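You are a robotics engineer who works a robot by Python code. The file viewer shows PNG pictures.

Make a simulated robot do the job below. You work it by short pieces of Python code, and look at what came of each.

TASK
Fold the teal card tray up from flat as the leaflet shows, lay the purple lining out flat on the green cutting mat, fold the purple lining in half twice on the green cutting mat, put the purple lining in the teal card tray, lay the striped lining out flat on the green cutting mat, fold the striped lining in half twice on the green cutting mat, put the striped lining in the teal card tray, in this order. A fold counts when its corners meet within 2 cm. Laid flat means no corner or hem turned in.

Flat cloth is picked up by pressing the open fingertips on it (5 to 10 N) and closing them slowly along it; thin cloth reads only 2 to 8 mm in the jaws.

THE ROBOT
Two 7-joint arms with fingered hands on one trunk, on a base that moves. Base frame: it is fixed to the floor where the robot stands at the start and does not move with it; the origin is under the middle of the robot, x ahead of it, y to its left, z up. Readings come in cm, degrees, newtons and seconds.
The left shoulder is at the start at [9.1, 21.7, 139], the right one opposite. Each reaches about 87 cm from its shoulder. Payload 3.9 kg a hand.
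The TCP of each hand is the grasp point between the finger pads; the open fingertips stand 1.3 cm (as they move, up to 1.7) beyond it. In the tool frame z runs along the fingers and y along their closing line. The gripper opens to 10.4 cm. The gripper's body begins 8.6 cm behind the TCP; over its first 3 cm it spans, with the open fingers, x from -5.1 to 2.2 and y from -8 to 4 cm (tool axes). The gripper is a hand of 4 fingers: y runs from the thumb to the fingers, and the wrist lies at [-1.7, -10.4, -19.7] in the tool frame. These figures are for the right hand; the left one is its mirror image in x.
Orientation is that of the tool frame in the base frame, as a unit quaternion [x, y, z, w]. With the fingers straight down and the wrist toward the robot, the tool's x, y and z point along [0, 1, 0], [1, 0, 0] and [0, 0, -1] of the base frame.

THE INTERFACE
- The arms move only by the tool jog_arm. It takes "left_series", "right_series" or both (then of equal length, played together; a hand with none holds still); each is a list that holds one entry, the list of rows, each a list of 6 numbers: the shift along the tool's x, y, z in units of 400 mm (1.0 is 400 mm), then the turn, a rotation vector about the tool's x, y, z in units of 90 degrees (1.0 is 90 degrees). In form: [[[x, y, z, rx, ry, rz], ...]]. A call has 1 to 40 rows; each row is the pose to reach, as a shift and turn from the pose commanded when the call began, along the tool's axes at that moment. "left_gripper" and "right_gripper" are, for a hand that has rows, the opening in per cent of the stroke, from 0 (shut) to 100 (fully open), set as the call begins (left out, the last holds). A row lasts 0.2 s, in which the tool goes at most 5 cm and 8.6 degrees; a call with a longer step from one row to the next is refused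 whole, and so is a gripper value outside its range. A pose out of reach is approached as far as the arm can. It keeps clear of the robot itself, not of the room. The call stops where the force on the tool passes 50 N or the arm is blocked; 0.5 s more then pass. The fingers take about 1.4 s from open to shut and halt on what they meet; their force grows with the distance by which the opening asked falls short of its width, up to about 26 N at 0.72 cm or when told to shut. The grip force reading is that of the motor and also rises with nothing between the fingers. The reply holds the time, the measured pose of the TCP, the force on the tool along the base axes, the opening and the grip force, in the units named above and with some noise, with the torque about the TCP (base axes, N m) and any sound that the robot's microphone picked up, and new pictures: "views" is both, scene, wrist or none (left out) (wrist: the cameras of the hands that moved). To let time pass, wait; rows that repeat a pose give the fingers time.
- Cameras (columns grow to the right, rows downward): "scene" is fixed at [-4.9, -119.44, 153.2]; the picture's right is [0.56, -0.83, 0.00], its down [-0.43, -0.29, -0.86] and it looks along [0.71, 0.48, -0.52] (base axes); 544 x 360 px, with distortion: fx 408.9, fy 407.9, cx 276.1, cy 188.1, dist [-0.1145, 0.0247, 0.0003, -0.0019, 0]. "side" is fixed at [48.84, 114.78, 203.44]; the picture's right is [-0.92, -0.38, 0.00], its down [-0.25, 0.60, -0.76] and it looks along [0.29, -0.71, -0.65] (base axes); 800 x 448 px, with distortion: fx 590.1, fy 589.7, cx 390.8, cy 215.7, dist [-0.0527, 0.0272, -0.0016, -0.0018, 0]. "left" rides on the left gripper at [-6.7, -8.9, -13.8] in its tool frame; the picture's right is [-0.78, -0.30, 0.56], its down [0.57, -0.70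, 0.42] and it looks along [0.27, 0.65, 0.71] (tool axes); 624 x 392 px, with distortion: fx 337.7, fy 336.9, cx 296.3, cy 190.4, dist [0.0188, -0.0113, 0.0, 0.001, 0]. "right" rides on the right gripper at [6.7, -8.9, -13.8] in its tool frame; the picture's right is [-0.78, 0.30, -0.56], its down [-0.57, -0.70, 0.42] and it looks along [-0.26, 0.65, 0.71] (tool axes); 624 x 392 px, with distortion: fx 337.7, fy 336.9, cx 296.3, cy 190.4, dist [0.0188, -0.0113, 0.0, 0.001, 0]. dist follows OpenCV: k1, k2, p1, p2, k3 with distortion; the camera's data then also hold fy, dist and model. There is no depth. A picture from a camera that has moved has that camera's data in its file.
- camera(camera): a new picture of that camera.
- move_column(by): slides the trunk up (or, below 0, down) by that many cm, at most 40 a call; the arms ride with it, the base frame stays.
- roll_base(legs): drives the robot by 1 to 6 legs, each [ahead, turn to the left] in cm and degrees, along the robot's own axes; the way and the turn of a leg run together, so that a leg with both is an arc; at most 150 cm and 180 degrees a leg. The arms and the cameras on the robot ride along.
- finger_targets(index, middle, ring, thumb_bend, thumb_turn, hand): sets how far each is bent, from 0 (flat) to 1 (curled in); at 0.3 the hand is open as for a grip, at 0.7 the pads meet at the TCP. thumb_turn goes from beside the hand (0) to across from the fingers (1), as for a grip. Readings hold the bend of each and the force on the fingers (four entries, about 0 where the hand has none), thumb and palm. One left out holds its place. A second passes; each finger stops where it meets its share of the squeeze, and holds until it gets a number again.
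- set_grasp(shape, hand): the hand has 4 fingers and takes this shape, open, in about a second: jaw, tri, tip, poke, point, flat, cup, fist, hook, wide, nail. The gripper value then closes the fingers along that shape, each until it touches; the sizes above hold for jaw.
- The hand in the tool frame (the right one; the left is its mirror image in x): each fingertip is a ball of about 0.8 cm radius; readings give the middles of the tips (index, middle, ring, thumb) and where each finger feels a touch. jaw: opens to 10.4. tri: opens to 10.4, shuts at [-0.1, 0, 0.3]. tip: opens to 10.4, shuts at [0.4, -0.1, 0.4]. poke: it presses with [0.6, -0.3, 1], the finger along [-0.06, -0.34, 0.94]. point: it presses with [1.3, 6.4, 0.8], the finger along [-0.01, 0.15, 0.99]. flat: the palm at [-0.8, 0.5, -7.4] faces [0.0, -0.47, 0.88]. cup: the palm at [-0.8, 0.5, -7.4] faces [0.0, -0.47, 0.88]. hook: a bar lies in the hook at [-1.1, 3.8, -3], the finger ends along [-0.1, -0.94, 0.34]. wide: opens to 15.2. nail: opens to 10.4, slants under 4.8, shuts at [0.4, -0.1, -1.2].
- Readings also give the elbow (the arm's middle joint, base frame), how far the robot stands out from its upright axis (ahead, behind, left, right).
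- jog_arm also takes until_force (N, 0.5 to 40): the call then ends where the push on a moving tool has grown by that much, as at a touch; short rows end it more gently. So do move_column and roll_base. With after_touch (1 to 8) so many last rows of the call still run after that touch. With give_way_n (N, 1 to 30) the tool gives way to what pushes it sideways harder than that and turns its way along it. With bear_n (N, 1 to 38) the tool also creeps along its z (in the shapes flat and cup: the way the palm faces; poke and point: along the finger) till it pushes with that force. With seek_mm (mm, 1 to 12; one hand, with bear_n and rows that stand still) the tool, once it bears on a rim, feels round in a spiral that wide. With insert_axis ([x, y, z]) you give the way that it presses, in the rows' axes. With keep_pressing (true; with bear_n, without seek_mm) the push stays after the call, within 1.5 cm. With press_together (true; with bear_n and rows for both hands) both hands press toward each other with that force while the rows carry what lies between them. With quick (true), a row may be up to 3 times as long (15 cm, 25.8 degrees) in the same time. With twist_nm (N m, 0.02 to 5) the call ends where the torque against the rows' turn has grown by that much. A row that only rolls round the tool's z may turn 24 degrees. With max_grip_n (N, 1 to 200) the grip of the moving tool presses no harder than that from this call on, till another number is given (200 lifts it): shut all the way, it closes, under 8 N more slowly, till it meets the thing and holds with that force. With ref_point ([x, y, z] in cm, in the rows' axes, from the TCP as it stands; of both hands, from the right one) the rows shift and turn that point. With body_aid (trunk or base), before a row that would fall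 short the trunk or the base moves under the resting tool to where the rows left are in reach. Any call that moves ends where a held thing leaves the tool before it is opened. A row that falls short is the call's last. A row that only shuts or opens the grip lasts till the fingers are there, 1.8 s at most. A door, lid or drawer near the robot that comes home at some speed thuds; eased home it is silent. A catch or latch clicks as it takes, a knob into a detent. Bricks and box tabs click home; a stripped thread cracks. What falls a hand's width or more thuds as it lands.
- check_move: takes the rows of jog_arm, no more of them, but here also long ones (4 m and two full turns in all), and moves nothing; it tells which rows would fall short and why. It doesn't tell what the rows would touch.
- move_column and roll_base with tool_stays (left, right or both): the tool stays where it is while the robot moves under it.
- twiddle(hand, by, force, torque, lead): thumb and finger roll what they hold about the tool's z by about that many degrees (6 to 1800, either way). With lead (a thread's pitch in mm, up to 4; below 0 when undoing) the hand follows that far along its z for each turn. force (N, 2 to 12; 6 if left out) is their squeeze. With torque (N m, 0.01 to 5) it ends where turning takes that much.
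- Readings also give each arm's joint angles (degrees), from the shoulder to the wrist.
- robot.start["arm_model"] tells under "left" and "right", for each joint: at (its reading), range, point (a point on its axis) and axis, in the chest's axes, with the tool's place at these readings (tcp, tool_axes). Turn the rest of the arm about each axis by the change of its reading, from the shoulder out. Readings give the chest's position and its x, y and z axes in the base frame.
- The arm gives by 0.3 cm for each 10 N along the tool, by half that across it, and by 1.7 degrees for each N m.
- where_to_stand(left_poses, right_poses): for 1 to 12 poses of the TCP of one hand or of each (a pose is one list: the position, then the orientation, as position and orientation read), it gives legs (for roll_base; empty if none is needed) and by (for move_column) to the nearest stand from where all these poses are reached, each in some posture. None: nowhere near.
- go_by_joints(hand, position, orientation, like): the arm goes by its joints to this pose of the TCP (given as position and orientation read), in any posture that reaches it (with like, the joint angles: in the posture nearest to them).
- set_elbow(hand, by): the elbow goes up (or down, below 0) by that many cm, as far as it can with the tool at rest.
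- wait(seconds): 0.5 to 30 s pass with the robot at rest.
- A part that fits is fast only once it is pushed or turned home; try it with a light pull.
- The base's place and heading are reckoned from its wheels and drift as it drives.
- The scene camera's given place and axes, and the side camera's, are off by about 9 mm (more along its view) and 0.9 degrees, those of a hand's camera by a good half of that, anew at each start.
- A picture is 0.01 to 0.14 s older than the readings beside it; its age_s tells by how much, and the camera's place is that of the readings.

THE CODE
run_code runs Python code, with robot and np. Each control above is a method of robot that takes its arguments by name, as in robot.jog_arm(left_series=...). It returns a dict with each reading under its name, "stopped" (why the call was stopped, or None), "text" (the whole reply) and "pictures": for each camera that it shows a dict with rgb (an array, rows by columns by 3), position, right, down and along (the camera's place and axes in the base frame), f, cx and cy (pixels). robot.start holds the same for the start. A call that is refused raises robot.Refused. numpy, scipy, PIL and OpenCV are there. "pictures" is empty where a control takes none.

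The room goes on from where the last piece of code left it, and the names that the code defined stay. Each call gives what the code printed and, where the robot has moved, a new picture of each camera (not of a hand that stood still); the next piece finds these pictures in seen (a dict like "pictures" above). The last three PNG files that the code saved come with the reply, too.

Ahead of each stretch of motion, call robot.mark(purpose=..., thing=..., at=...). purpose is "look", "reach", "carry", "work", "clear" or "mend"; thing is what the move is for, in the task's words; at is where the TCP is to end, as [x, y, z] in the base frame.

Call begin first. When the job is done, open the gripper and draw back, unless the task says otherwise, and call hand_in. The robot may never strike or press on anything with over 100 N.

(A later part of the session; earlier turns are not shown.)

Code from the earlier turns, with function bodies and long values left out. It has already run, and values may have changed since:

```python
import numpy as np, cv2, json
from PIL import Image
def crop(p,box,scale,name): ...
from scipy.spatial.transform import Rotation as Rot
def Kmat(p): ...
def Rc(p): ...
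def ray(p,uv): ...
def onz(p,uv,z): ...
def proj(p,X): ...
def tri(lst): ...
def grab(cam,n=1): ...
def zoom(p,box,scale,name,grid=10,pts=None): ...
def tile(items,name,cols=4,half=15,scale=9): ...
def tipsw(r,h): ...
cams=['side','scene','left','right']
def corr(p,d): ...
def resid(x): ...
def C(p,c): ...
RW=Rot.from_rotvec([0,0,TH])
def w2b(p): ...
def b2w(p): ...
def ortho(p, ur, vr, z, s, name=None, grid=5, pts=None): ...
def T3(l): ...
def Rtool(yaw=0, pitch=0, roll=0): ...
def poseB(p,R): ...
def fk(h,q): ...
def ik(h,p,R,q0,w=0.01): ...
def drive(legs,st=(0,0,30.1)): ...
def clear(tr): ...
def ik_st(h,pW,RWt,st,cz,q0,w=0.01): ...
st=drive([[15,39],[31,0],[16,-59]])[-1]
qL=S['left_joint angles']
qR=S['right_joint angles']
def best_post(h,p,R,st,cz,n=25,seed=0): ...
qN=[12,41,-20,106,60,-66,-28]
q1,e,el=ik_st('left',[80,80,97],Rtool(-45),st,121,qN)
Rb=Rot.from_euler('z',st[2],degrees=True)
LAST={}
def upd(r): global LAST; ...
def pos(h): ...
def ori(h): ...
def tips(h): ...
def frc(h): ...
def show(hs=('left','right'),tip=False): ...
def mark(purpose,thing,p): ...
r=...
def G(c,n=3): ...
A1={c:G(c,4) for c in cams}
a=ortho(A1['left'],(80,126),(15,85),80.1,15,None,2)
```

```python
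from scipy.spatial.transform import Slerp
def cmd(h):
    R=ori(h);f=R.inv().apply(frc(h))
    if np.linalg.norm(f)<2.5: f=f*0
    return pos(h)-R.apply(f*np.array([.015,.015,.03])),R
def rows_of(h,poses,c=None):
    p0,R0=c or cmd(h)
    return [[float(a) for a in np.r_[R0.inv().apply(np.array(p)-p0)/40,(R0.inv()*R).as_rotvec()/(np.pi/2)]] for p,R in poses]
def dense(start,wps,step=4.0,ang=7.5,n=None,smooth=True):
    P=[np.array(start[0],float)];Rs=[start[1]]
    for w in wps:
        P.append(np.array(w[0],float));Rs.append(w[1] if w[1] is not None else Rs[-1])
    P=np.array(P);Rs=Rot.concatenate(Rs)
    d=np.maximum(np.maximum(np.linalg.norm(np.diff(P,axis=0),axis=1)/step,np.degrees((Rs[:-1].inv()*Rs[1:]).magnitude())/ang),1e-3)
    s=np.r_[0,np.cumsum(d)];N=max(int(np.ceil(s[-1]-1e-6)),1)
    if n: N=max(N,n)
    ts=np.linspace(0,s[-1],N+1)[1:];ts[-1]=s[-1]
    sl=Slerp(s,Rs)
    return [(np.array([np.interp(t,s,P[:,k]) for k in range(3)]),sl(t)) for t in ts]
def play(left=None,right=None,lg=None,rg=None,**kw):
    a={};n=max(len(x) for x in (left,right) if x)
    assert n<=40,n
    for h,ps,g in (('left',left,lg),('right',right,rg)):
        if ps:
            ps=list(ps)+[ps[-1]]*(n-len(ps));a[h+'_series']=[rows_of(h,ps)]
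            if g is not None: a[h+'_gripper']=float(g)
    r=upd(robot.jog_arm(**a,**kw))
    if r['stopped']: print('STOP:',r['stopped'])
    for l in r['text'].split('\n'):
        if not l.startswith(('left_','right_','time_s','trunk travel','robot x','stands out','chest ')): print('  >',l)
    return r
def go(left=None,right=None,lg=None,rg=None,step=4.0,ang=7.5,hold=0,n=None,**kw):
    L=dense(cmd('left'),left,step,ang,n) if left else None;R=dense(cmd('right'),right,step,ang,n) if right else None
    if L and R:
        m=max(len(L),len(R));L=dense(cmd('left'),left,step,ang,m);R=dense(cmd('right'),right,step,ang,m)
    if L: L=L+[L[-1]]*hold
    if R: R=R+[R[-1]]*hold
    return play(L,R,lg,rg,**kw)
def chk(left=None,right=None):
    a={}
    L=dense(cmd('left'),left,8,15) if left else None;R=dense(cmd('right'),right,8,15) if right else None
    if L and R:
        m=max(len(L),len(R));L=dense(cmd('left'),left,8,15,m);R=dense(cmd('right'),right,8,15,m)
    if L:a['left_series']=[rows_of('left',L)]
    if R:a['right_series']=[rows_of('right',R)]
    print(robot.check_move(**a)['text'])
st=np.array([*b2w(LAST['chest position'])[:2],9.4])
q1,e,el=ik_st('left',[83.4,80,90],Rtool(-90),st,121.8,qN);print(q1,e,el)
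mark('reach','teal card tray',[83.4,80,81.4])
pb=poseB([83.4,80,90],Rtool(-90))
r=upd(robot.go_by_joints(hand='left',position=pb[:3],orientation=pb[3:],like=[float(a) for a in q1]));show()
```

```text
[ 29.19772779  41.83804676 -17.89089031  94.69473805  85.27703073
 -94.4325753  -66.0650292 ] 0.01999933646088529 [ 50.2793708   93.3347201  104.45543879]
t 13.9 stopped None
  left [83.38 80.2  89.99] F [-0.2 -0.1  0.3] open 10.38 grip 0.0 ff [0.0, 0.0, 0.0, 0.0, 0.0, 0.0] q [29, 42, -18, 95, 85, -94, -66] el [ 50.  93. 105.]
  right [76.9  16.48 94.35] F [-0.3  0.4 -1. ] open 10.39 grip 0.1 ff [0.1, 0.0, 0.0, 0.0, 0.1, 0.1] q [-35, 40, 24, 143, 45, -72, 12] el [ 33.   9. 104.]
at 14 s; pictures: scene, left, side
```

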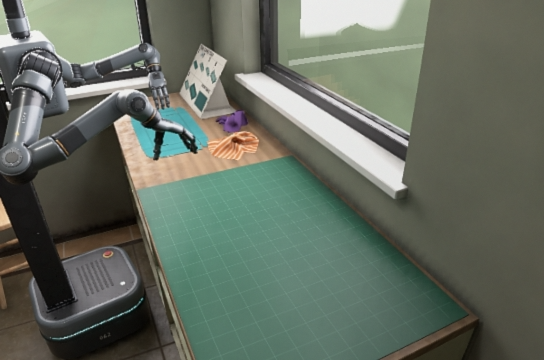

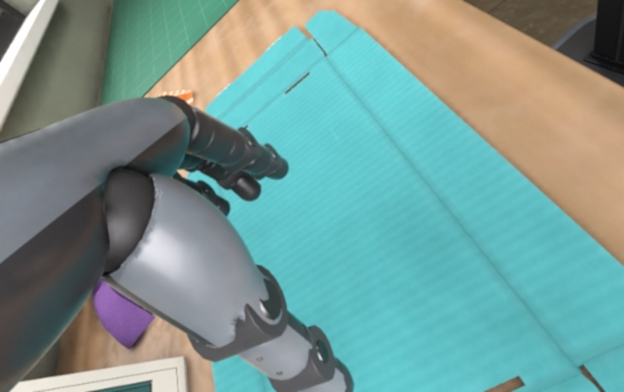

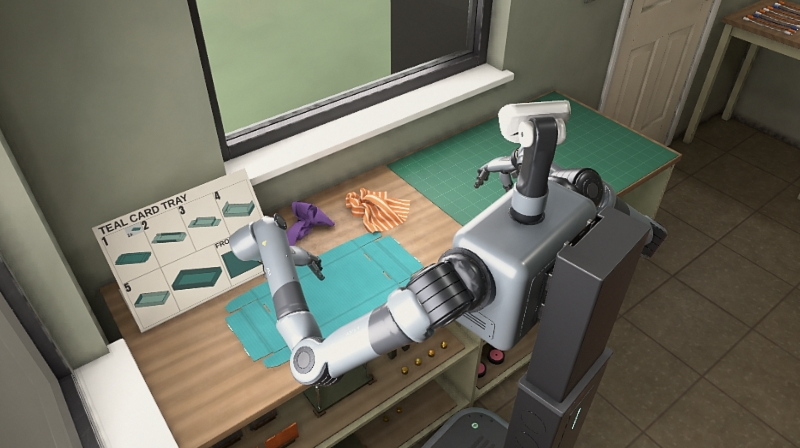

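```python
RL=Rtool(-90)
go(left=[([83.4,80,83],RL)],lg=60,n=4)
r=go(left=[([83.4,80,80.6],RL)],step=0.3,until_force=4)
show(['left'],True)
print(r['text'])
```

```text
> left joints allow a turn about the tool's z of: [130.0, -190.0]
STOP: stopped in row 8 (left hand): the force on the tool changed by as much as was asked; the commanded pose now lies on the row's line, as far along as the tool got
  > left joints allow a turn about the tool's z of: [120.0, -180.0]
  > stopped in row 8 (left hand): the force on the tool changed by as much as was asked; the commanded pose now lies on the row's line, as far along as the tool got
t 17.4 stopped stopped in row 8 (left hand): the force on the tool changed by as much as was asked; the commanded pose now lies on the row's line, as far along as the tool got
  left [83.37 79.95 81.55] F [-0.2  0.1  0.1] open 6.41 grip 0.0 ff [0.0, 0.1, 0.0, 0.0, 0.4, 0.0] q [27, 38, -23, 86, 81, -88, -75] el [ 50.  91. 103.]
   tips [[82.41, 76.13, 81.16], [84.47, 75.99, 81.22], [86.62, 76.11, 81.59], [83.33, 83.94, 81.28]]
time_s: 17.4
left_position: [112.22, 27.36, 81.55]
left_orientation: [0.966, -0.26, -0.001, 0.0]
left_contact_force: [-0.1, 0.2, 0.1]
left_wrist_torque: [0.04, -0.01, -0.01]
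left_opening: 6.41
left_grip_force: 0.0
left_shape: jaw
left_bend: [0.46, 0.46, 0.46, 0.45, 0.99]
left_finger forces: [0.0, 0.1, 0.0, 0.0, 0.4, 0.0]
left_fingertips: [[-0.95, 3.82, 0.39], [1.11, 3.96, 0.33], [3.26, 3.84, -0.04], [-0.04, -3.99, 0.27]]
left_touch: [-, -, -, [-0.37, -4.5, 1.28]]
left_joint angles: [26.9, 38.1, -22.7, 85.7, 81.0, -87.7, -74.9]
left_elbow: [88.82, 54.0, 102.67]
right_position: [74.76, -24.33, 94.34]
right_orientation: [0.823, 0.568, 0.0, 0.0]
right_contact_force: [0.1, 0.6, -0.3]
right_wrist_torque: [0.01, -0.01, 0.01]
right_opening: 10.39
right_grip_force: 0.1
right_shape: jaw
right_bend: [0.3, 0.3, 0.3, 0.3, 0.98]
right_finger forces: [0.0, 0.0, 0.0, 0.0, 0.1, 0.0]
right_fingertips: [[1.17, 5.9, 0.29], [-1.13, 6.02, 0.32], [-3.51, 6.01, 0.02], [0.0, -5.99, 0.17]]
right_joint angles: [-35.0, 40.4, 23.5, 143.2, 44.8, -72.5, 12.1]
right_elbow: [33.13, -8.99, 104.39]
left joints allow a turn about the tool's z of: [120.0, -180.0]
trunk travel left (down, up): [-67.2, 26.8]
robot x, y, heading: [53.94, 26.98, -20.4]
stands out: [62.1, 23.5, 45.7, 48.5]
chest position: [54.35, 26.85, 121.99]
chest axes: [[0.9353, -0.3539, 0.0001], [0.3539, 0.9353, 0.0001], [-0.0002, -0.0001, 1.0]]
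stopped in row 8 (left hand): the force on the tool changed by as much as was asked; the commanded pose now lies on the row's line, as far along as the tool got
at 17 s; pictures: scene, left, side
```

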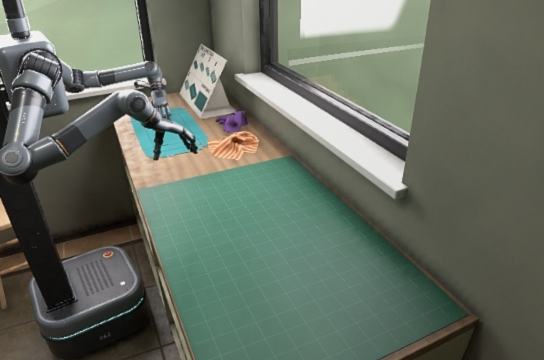

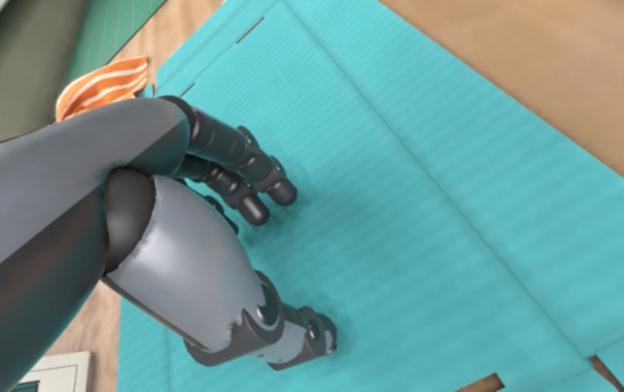

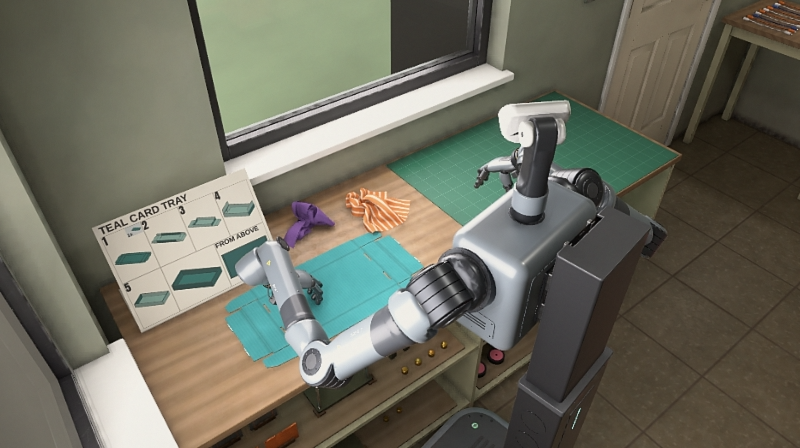

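```python
def play(left=None,right=None,lg=None,rg=None,**kw):
    a={};n=max(len(x) for x in (left,right) if x)
    assert n<=40,n
    for h,ps,g in (('left',left,lg),('right',right,rg)):
        if ps:
            ps=list(ps)+[ps[-1]]*(n-len(ps));a[h+'_series']=[rows_of(h,ps)]
            if g is not None: a[h+'_gripper']=float(g)
    r=upd(robot.jog_arm(**a,**kw))
    for l in r['text'].split('\n'):
        if not l.startswith(('left_','right_','time_s','trunk travel','robot x','stands out','chest ','left joints allow','right joints allow')): print('  >',l)
    return r
mark('work','teal card tray',[79.4,78.5,81.3])
p=pos('left')
ps=[(p,RL)]*4+dense((p,RL),[(p+[-4,-1.5,0],RL)],0.6)+[(p+[-4,-1.5,0],RL)]*2
r=play(left=ps,bear_n=10,keep_pressing=True)
show(['left'],True);print(LAST.get('left_touch'))
A={c:G(c,3) for c in ['side','left']}
ortho(A['side'],(62,105),(38,102),80.25,18,'a.png',2)
ortho(A['left'],(62,105),(38,102),80.25,18,'b.png',2)
```

```text
t 20.7 stopped None
  left [79.65 78.45 81.61] F [ 2.8  0.5 11.8] open 6.65 grip 5.4 ff [2.6, 4.5, 0.0, 0.0, 4.4, 0.0] q [19, 40, -21, 97, 80, -86, -71] el [ 46.  92. 102.]
   tips [[78.67, 74.57, 81.12], [80.79, 74.47, 81.27], [82.93, 74.64, 81.71], [79.58, 82.44, 81.32]]
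[[-1.54, 4.13, 1.27], [0.82, 3.93, 1.31], None, [-0.39, -4.46, 1.26]]
at 21 s; pictures: scene, left, side, a.png, b.png
```

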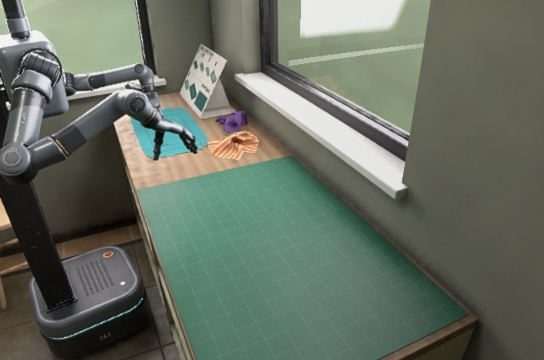

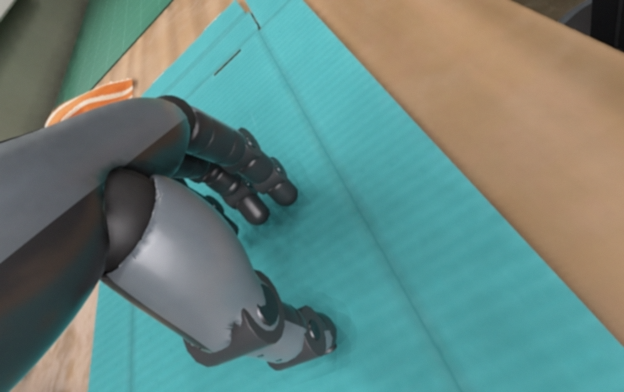

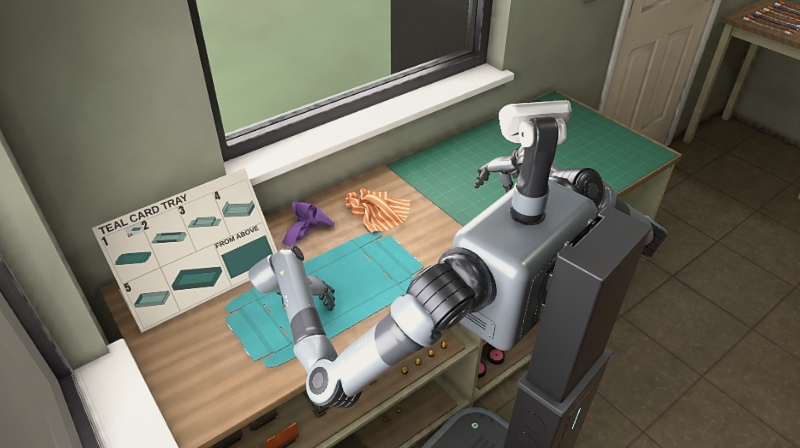

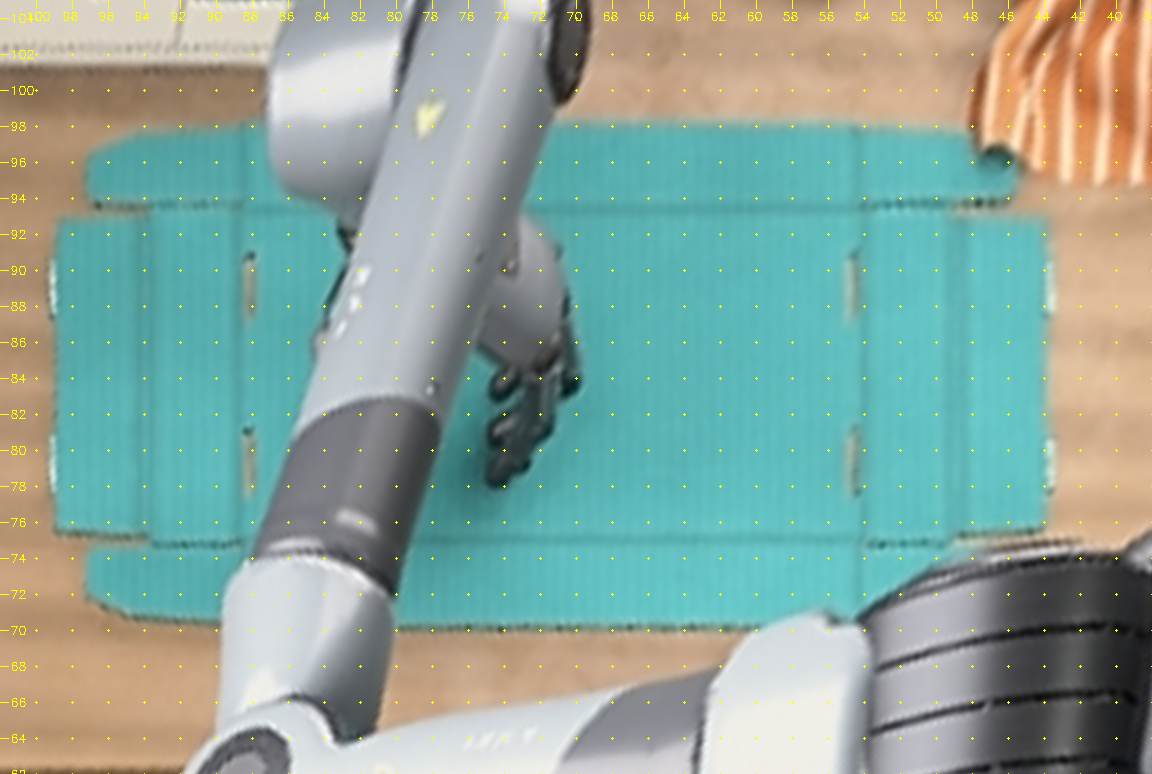

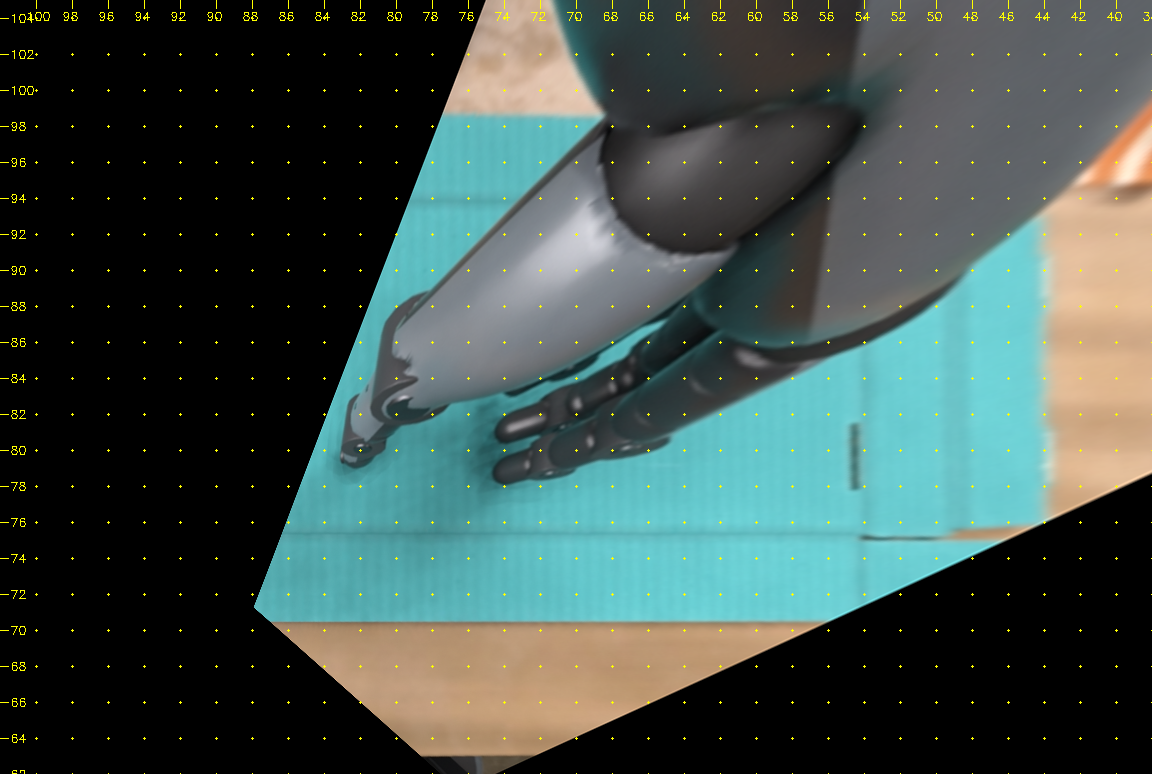

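```python
mark('reach','teal card tray',[71.5,61,80.6])
r=upd(robot.set_grasp(shape='nail',hand='right'));print(LAST['right_fingertips'],LAST['right_bend'],LAST['right_opening'])
RR=Rtool(0)
chk(right=[([73,45,91],Rtool(3)),([71.5,61,84],RR)])
go(right=[([73,45,91],Rtool(3)),([71.5,61,84],RR)],rg=40)
show(tip=True);print(LAST['right_fingertips'],LAST['right_bend'],LAST['right_opening'])
A={c:G(c,3) for c in ['right','left','scene']}
zoom(A['right'],(150,100,470,392),3.5,'a.png',20,proj(A['right'],tipsw(LAST,'right')))
zoom(A['left'],(200,0,500,200),3.5,'b.png',20,proj(A['left'],tipsw(LAST,'right')))
zoom(A['scene'],(90,80,230,180),8,'c.png',10,proj(A['scene'],tipsw(LAST,'right')))
```

```text
[[1.17, 5.79, 0.3], [-1.01, -0.29, -4.41], [-2.94, -0.71, -4.84], [0.0, -5.99, 0.17]] [0.32, 0.92, 0.91, 0.3, 0.98] 9.81
right hand would fall short: row 1, 2, 3, 4, 5, 6 (row 1: joint 1, 4 at its end (1 is at the shoulder); short by 4.9 cm and 1.0 degrees; another posture of the arm reaches the last pose; with body_aid the robot looks for a place from which the rows are in reach)
right fingertips at the last pose, as now bent (base frame): [[98.0, 15.1, 83.7], [91.6, 16.2, 88.4], [90.3, 14.7, 88.8], [87.2, 20.0, 83.9]]
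  > right hand out of reach, approached as far as the arm can: row 1 (row 1: joint 1, 4 at its end (1 is at the shoulder); short by 0.9 cm and 0.0 degrees)
t 22.9 stopped None
  left [79.48 78.42 81.55] F [0.2 0.9 9. ] open 5.52 grip 0.5 ff [6.3, 0.5, 0.0, 0.0, 2.8, 0.1] q [19, 40, -22, 97, 80, -86, -71] el [ 46.  93. 102.]
   tips [[78.5, 74.86, 81.15], [80.54, 74.68, 81.16], [82.75, 74.6, 81.63], [79.51, 81.97, 81.23]]
  right [76.53 19.26 94.05] F [ 0.8  0.1 -0.4] open 4.53 grip 0.1 ff [0.0, 0.1, 0.0, 0.1, 0.1, 0.1] q [-65, 79, 30, 144, 38, -41, 49] el [ 37.   1. 124.]
   tips [[78.88, 20.53, 95.28], [76.3, 18.16, 98.6], [76.34, 16.2, 99.64], [73.39, 18.91, 95.13]]
[[0.9, 2.52, -1.23], [-1.07, -0.38, -4.55], [-3.02, -0.64, -5.58], [0.12, -3.16, -1.09]] [0.67, 0.93, 0.95, 0.4, 1.0] 4.53
at 23 s; pictures: scene, right, left, side, a.png, b.png, c.png
```

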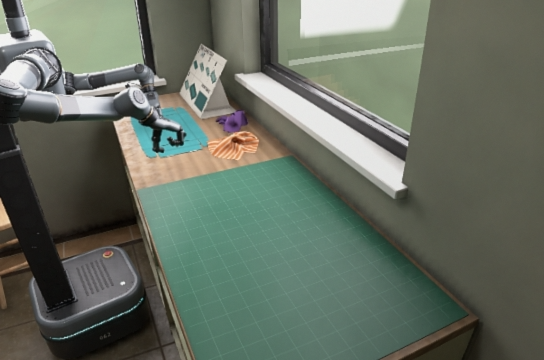

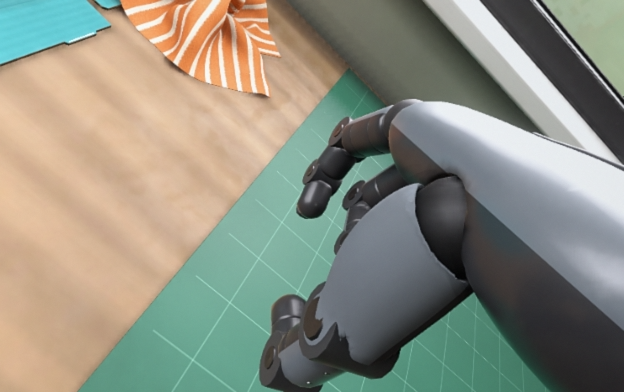

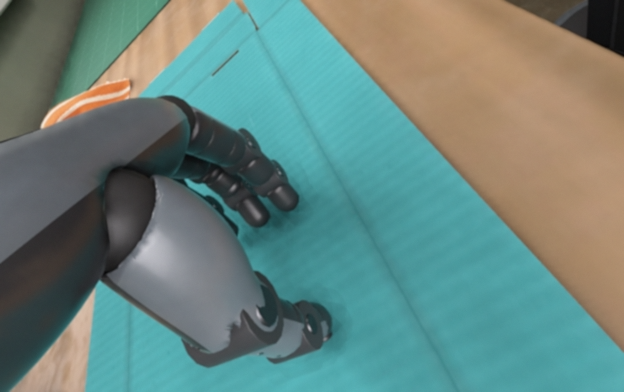

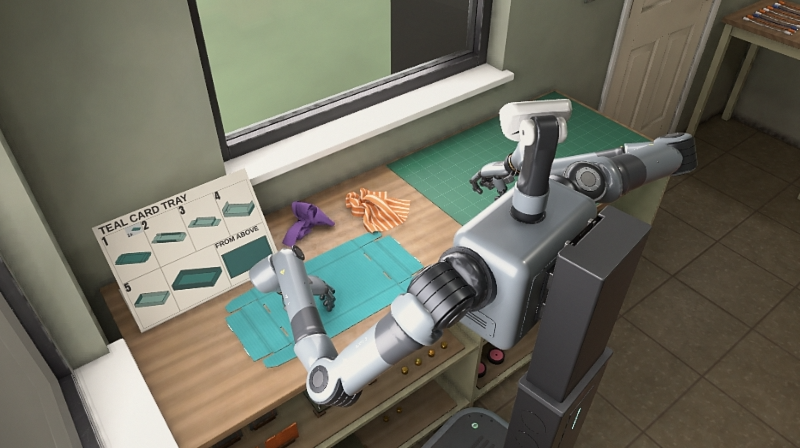

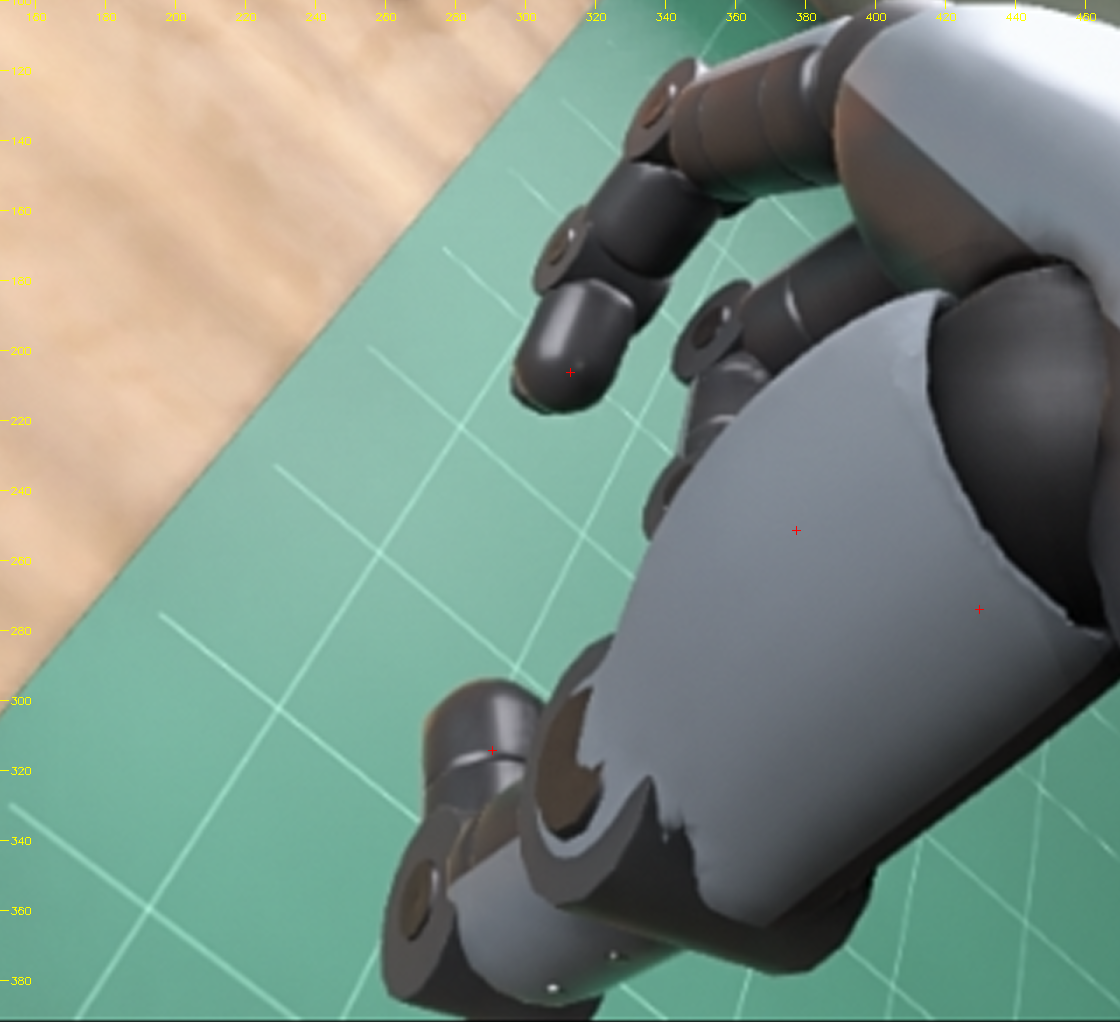

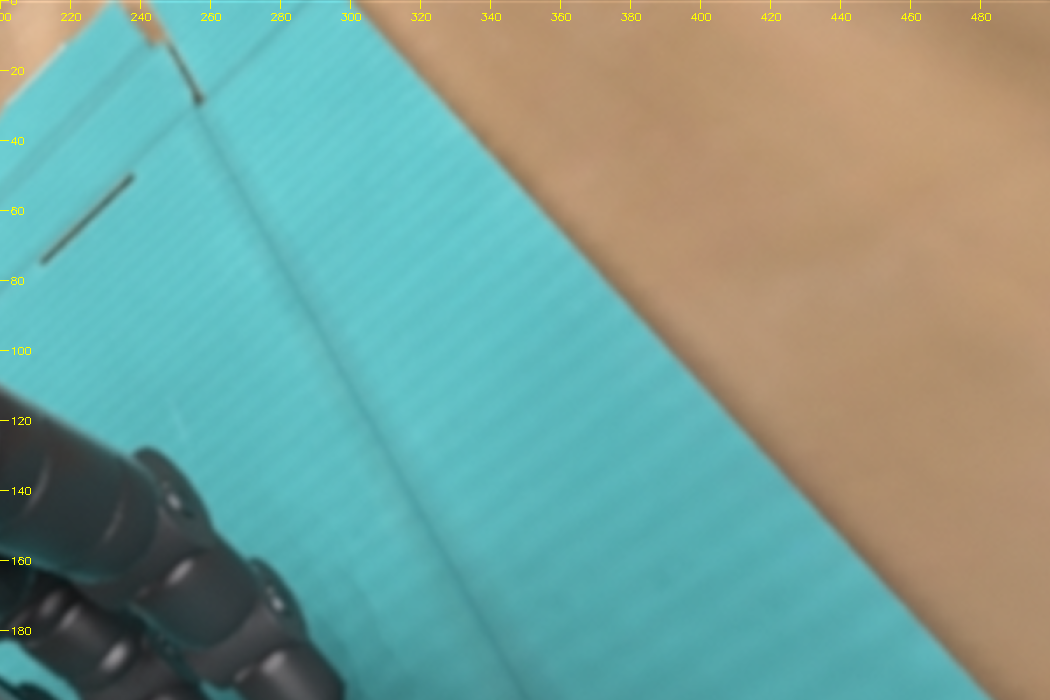

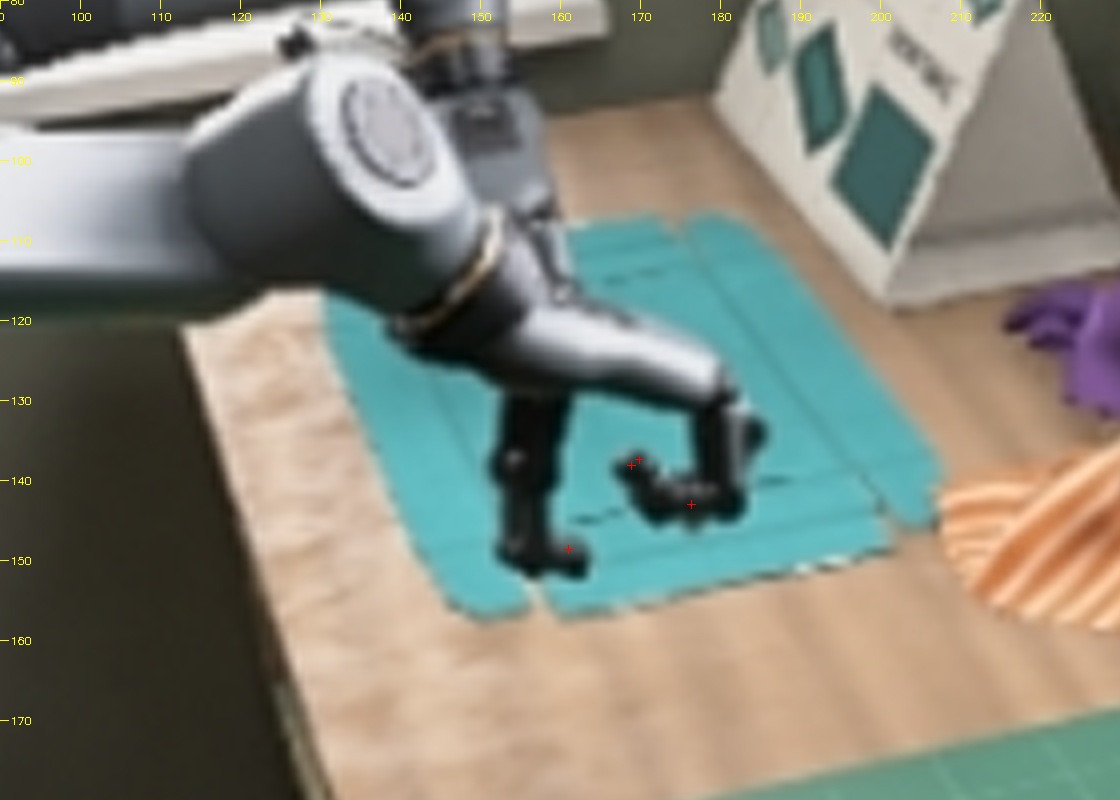

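```python
def chk(left=None,right=None,quiet=False):
    a={}
    L=dense(cmd('left'),left,5,10) if left else None;R=dense(cmd('right'),right,5,10) if right else None
    if L and R:
        m=max(len(L),len(R));L=dense(cmd('left'),left,5,10,m);R=dense(cmd('right'),right,5,10,m)
    if L:a['left_series']=[rows_of('left',L)]
    if R:a['right_series']=[rows_of('right',R)]
    t=robot.check_move(**a)['text']
    ok='fall short' not in t
    if not ok or not quiet: print('\n'.join(l for l in t.split('\n') if 'fingertips' not in l))
    return ok
for path in [[([86,26,93],Rtool(8)),([85,45,91],Rtool(4)),([76,58,87],RR),([71.5,61,84],RR),([71.5,61,80],RR)],
             [([86,26,93],Rtool(8)),([85,45,91],Rtool(4)),([76,62,87],RR),([71.5,64,84],RR),([71.5,64,80],RR),([76,64,85],RR),([80,64,85],RR),([97,64,85],RR),([97,64,80],RR)]]:
    chk(right=path)
```

```text
every row is in reach
every row is in reach
at 23 s; pictures: scene, side
```

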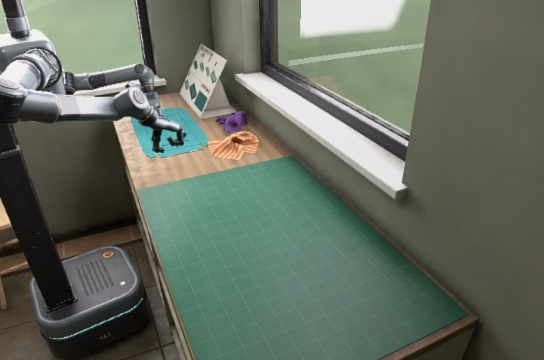

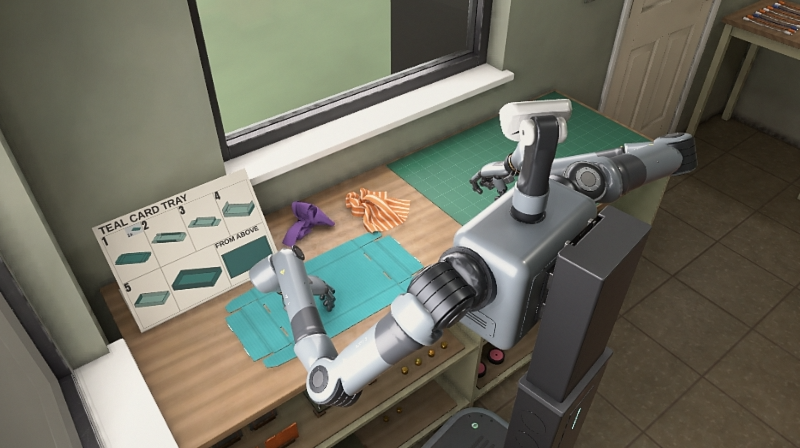

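```python
def touches(h):
    t=LAST.get(h+'_touch') if (h+'_touch') in LAST['text'] else None
    if not t: return None
    return [None if a is None else np.round(pos(h)+ori(h).apply(a),2).tolist() for a in t]
mark('reach','teal card tray',[71.6,62,80])
go(right=[([86,26,93],Rtool(8)),([85,45,91],Rtool(4)),([76,59,86],RR),([71.6,62,82.5],RR),([71.6,62,81.3],RR)])
show(['right'],True)
r=go(right=[([71.6,62,79.2],RR)],step=0.2,until_force=2.5)
show(tip=True);print(LAST['right_fingertips'],LAST.get('right_touch'),touches('right'))
A={c:G(c,3) for c in ['right','left','scene']}
zoom(A['right'],(150,100,470,392),3.5,'a.png',20,proj(A['right'],tipsw(LAST,'right')))
zoom(A['left'],(200,0,500,200),3.5,'b.png',20,proj(A['left'],tipsw(LAST,'right')))
```

```text
t 27.1 stopped None
  right [71.3  62.34 81.23] F [-0.5  0.2  0.8] open 4.17 grip 0.1 ff [0.0, 0.1, 0.0, 0.1, 0.0, 0.0] q [28, 21, -80, 112, -6, -98, 96] el [60. 26. 98.]
   tips [[74.08, 63.32, 82.37], [70.92, 61.24, 85.77], [70.6, 59.3, 86.59], [68.27, 62.33, 82.46]]
  > stopped in row 11 (right hand): the force on the tool changed by as much as was asked; the commanded pose now lies on the row's line, as far along as the tool got
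t 29.8 stopped stopped in row 11 (right hand): the force on the tool changed by as much as was asked; the commanded pose now lies on the row's line, as far along as the tool got
  left [79.44 78.45 81.53] F [ 0.2  0.9 10.1] open 5.74 grip 0.2 ff [5.5, 1.2, 0.0, 0.0, 3.1, 0.1] q [19, 41, -22, 97, 80, -86, -71] el [ 46.  93. 102.]
   tips [[78.39, 74.86, 81.18], [80.6, 74.49, 81.26], [82.7, 74.61, 81.61], [79.48, 82.27, 81.36]]
  right [71.81 62.05 79.89] F [ 0.1 -0.2  1.3] open 4.17 grip 0.1 ff [1.2, 0.0, 0.0, 0.1, 0.0, 0.1] q [28, 21, -80, 110, -7, -96, 96] el [60. 26. 98.]
   tips [[74.47, 63.11, 81.14], [71.43, 60.98, 84.44], [71.12, 59.05, 85.27], [68.78, 62.06, 81.12]]
[[1.06, 2.66, -1.25], [-1.07, -0.38, -4.55], [-3.0, -0.69, -5.38], [0.0, -3.03, -1.23]] [[1.51, 2.3, -0.4], None, None, None] [[74.12, 63.56, 80.29], None, None, None]
at 30 s; pictures: scene, right, side, a.png, b.png
```

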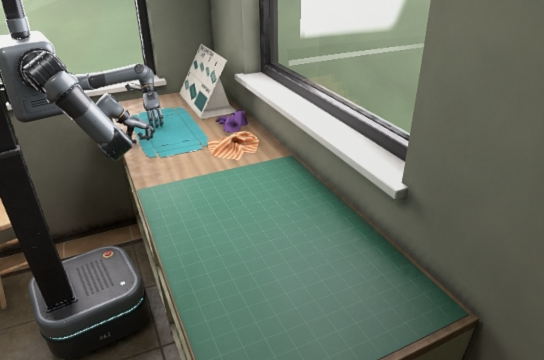

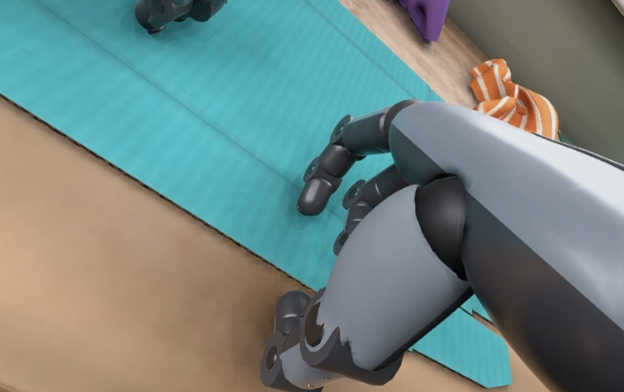

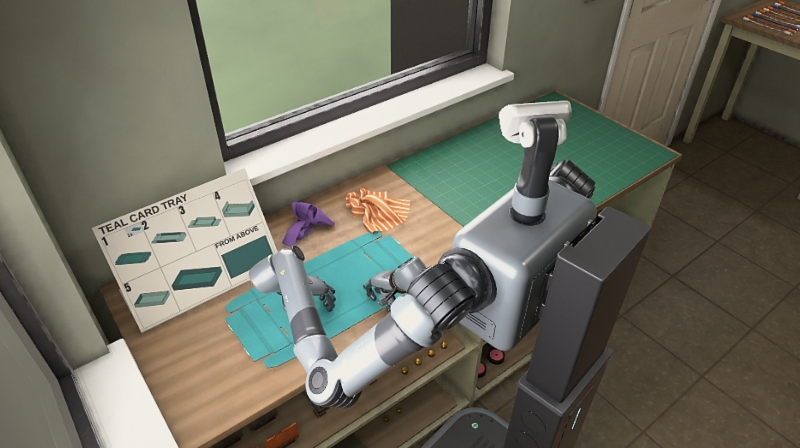

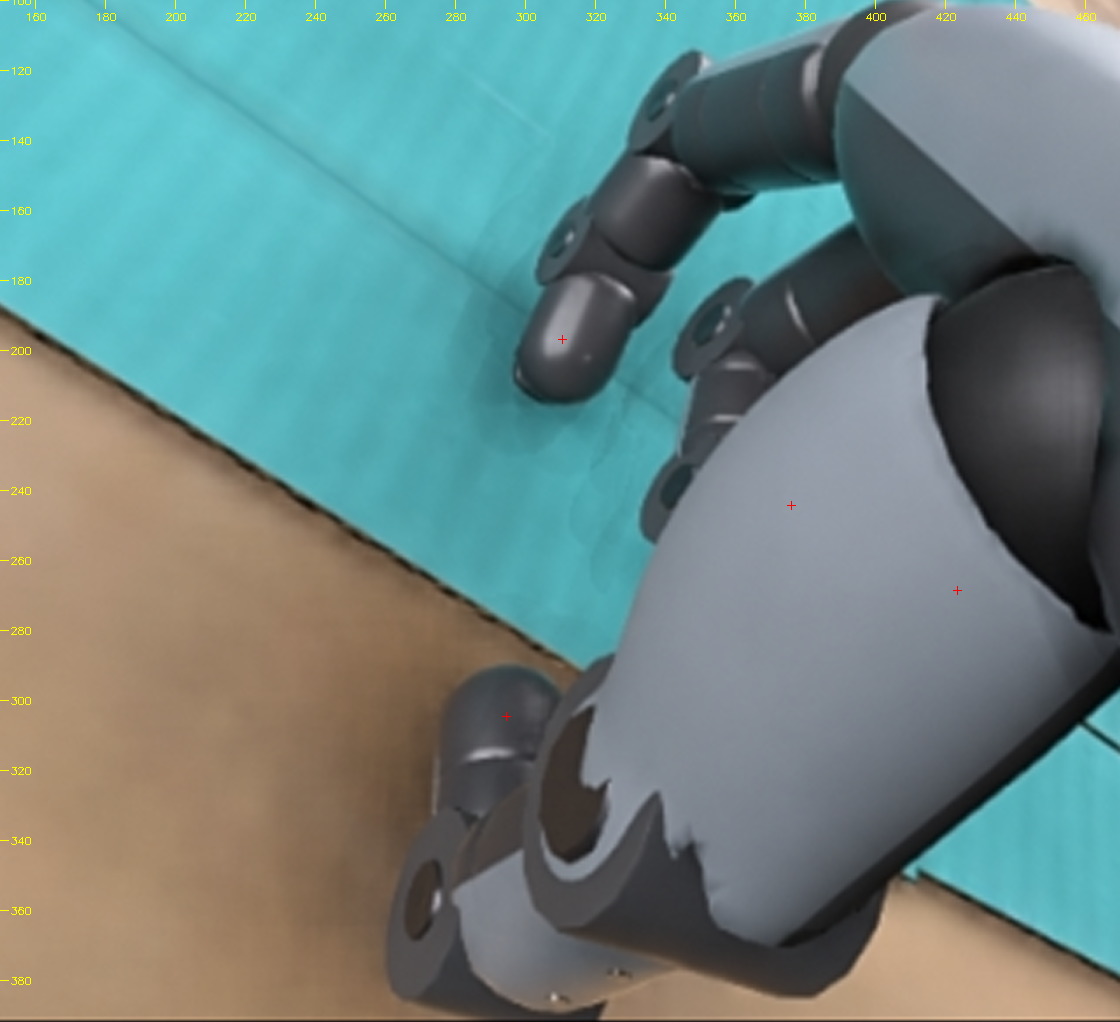

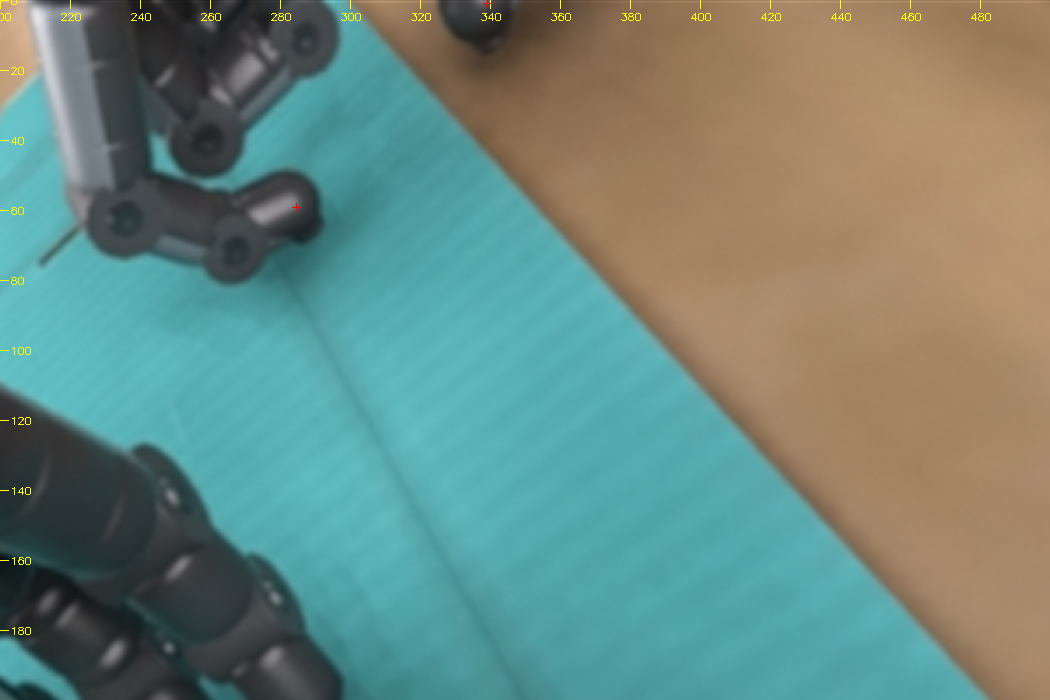

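```python
def tipoff(h,i): return np.array(LAST[h+'_fingertips'][i],float)
def at_tip(p,R,off): return (np.array(p,float)-R.apply(off),R)
mark('work','teal card tray',[73,62,80])
off=tipoff('right',3);t0=tips('right')[3]
R3=Rtool(0,3)
ps=[at_tip(t0+[0.2,0,0],R3,off)]+[at_tip(t0+[0.2,0,-0.1*k],R3,off) for k in range(1,7)]
r=play(right=ps,until_force=2)
show(['right'],True);print(LAST['right_fingertips'],LAST.get('right_touch'),touches('right'))
```

```text
> stopped in row 7 (right hand): the force on the tool changed by as much as was asked; the commanded pose now lies on the row's line, as far along as the tool got
t 31.7 stopped stopped in row 7 (right hand): the force on the tool changed by as much as was asked; the commanded pose now lies on the row's line, as far along as the tool got
  right [72.22 62.19 79.86] F [0.2 1.  1.4] open 4.17 grip 0.0 ff [1.2, 0.0, 0.0, 0.0, 0.0, 0.0] q [28, 21, -81, 109, -10, -96, 97] el [60. 26. 98.]
   tips [[74.8, 63.27, 81.25], [71.6, 61.1, 84.38], [71.26, 59.17, 85.18], [69.13, 62.17, 80.93]]
[[1.06, 2.66, -1.25], [-1.07, -0.38, -4.55], [-3.0, -0.69, -5.38], [0.0, -3.03, -1.23]] [[1.46, 2.33, -0.39], None, None, None] [[74.51, 63.67, 80.38], None, None, None]
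at 32 s; pictures: scene, right, side
```

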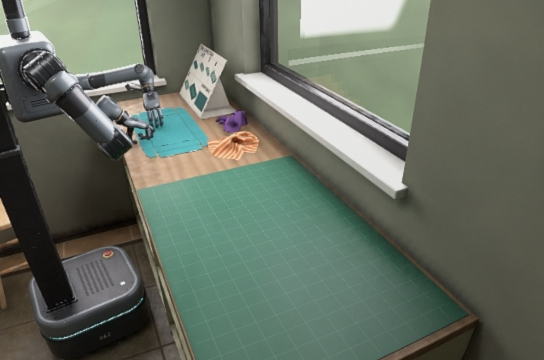

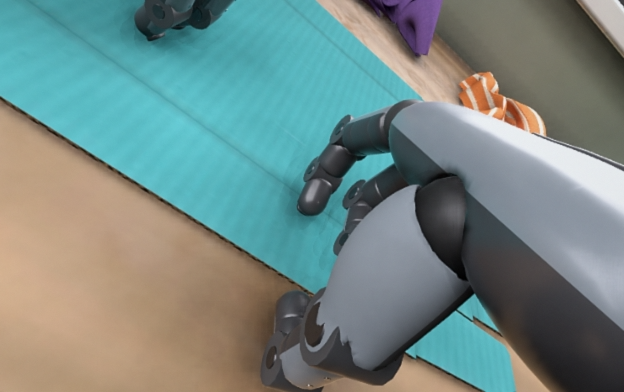

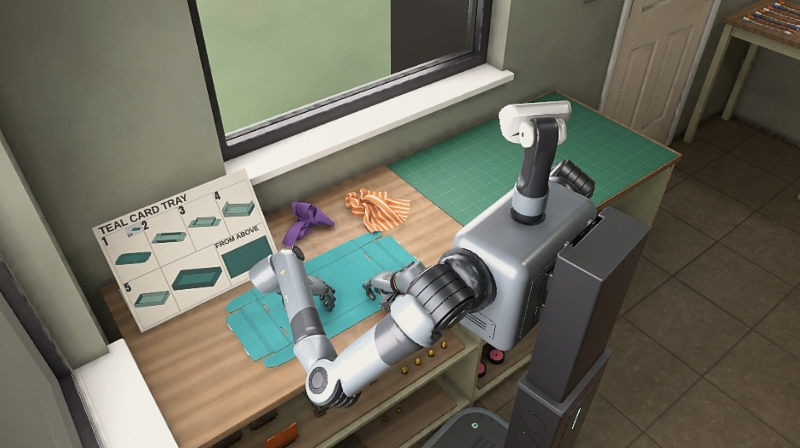

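```python
t0=tips('right')[3];R5=Rtool(0,5)
ps=[at_tip(t0,R5,off)]*5+[at_tip(t0+[0.15*k,0,0],R5,off) for k in range(1,4)]+[at_tip(t0+[0.45,0,0],R5,off)]*2
r=play(right=ps,bear_n=3)
show(['right'],True);print(LAST['right_fingertips'],LAST.get('right_touch'),touches('right'))
A={c:G(c,3) for c in ['right','left']}
zoom(A['right'],(220,240,380,392),6,'a.png',20,proj(A['right'],tipsw(LAST,'right')))
zoom(A['left'],(200,0,400,100),5,'b.png',20,proj(A['left'],tipsw(LAST,'right')))
```

```text
t 33.8 stopped None
  right [72.47 61.95 79.77] F [-1.  -0.5  2.4] open 4.25 grip 0.1 ff [0.0, 0.1, 0.0, 0.0, 2.6, 0.0] q [28, 21, -82, 108, -11, -96, 97] el [60. 26. 98.]
   tips [[75.18, 62.97, 81.23], [71.72, 60.89, 84.28], [71.34, 58.96, 85.08], [69.35, 61.96, 80.76]]
[[1.03, 2.82, -1.24], [-1.07, -0.38, -4.55], [-3.0, -0.69, -5.38], [0.0, -3.03, -1.23]] [None, None, None, [0.31, -3.25, -0.41]] [None, None, None, [69.19, 62.27, 79.92]]
at 34 s; pictures: scene, right, side, a.png, b.png
```

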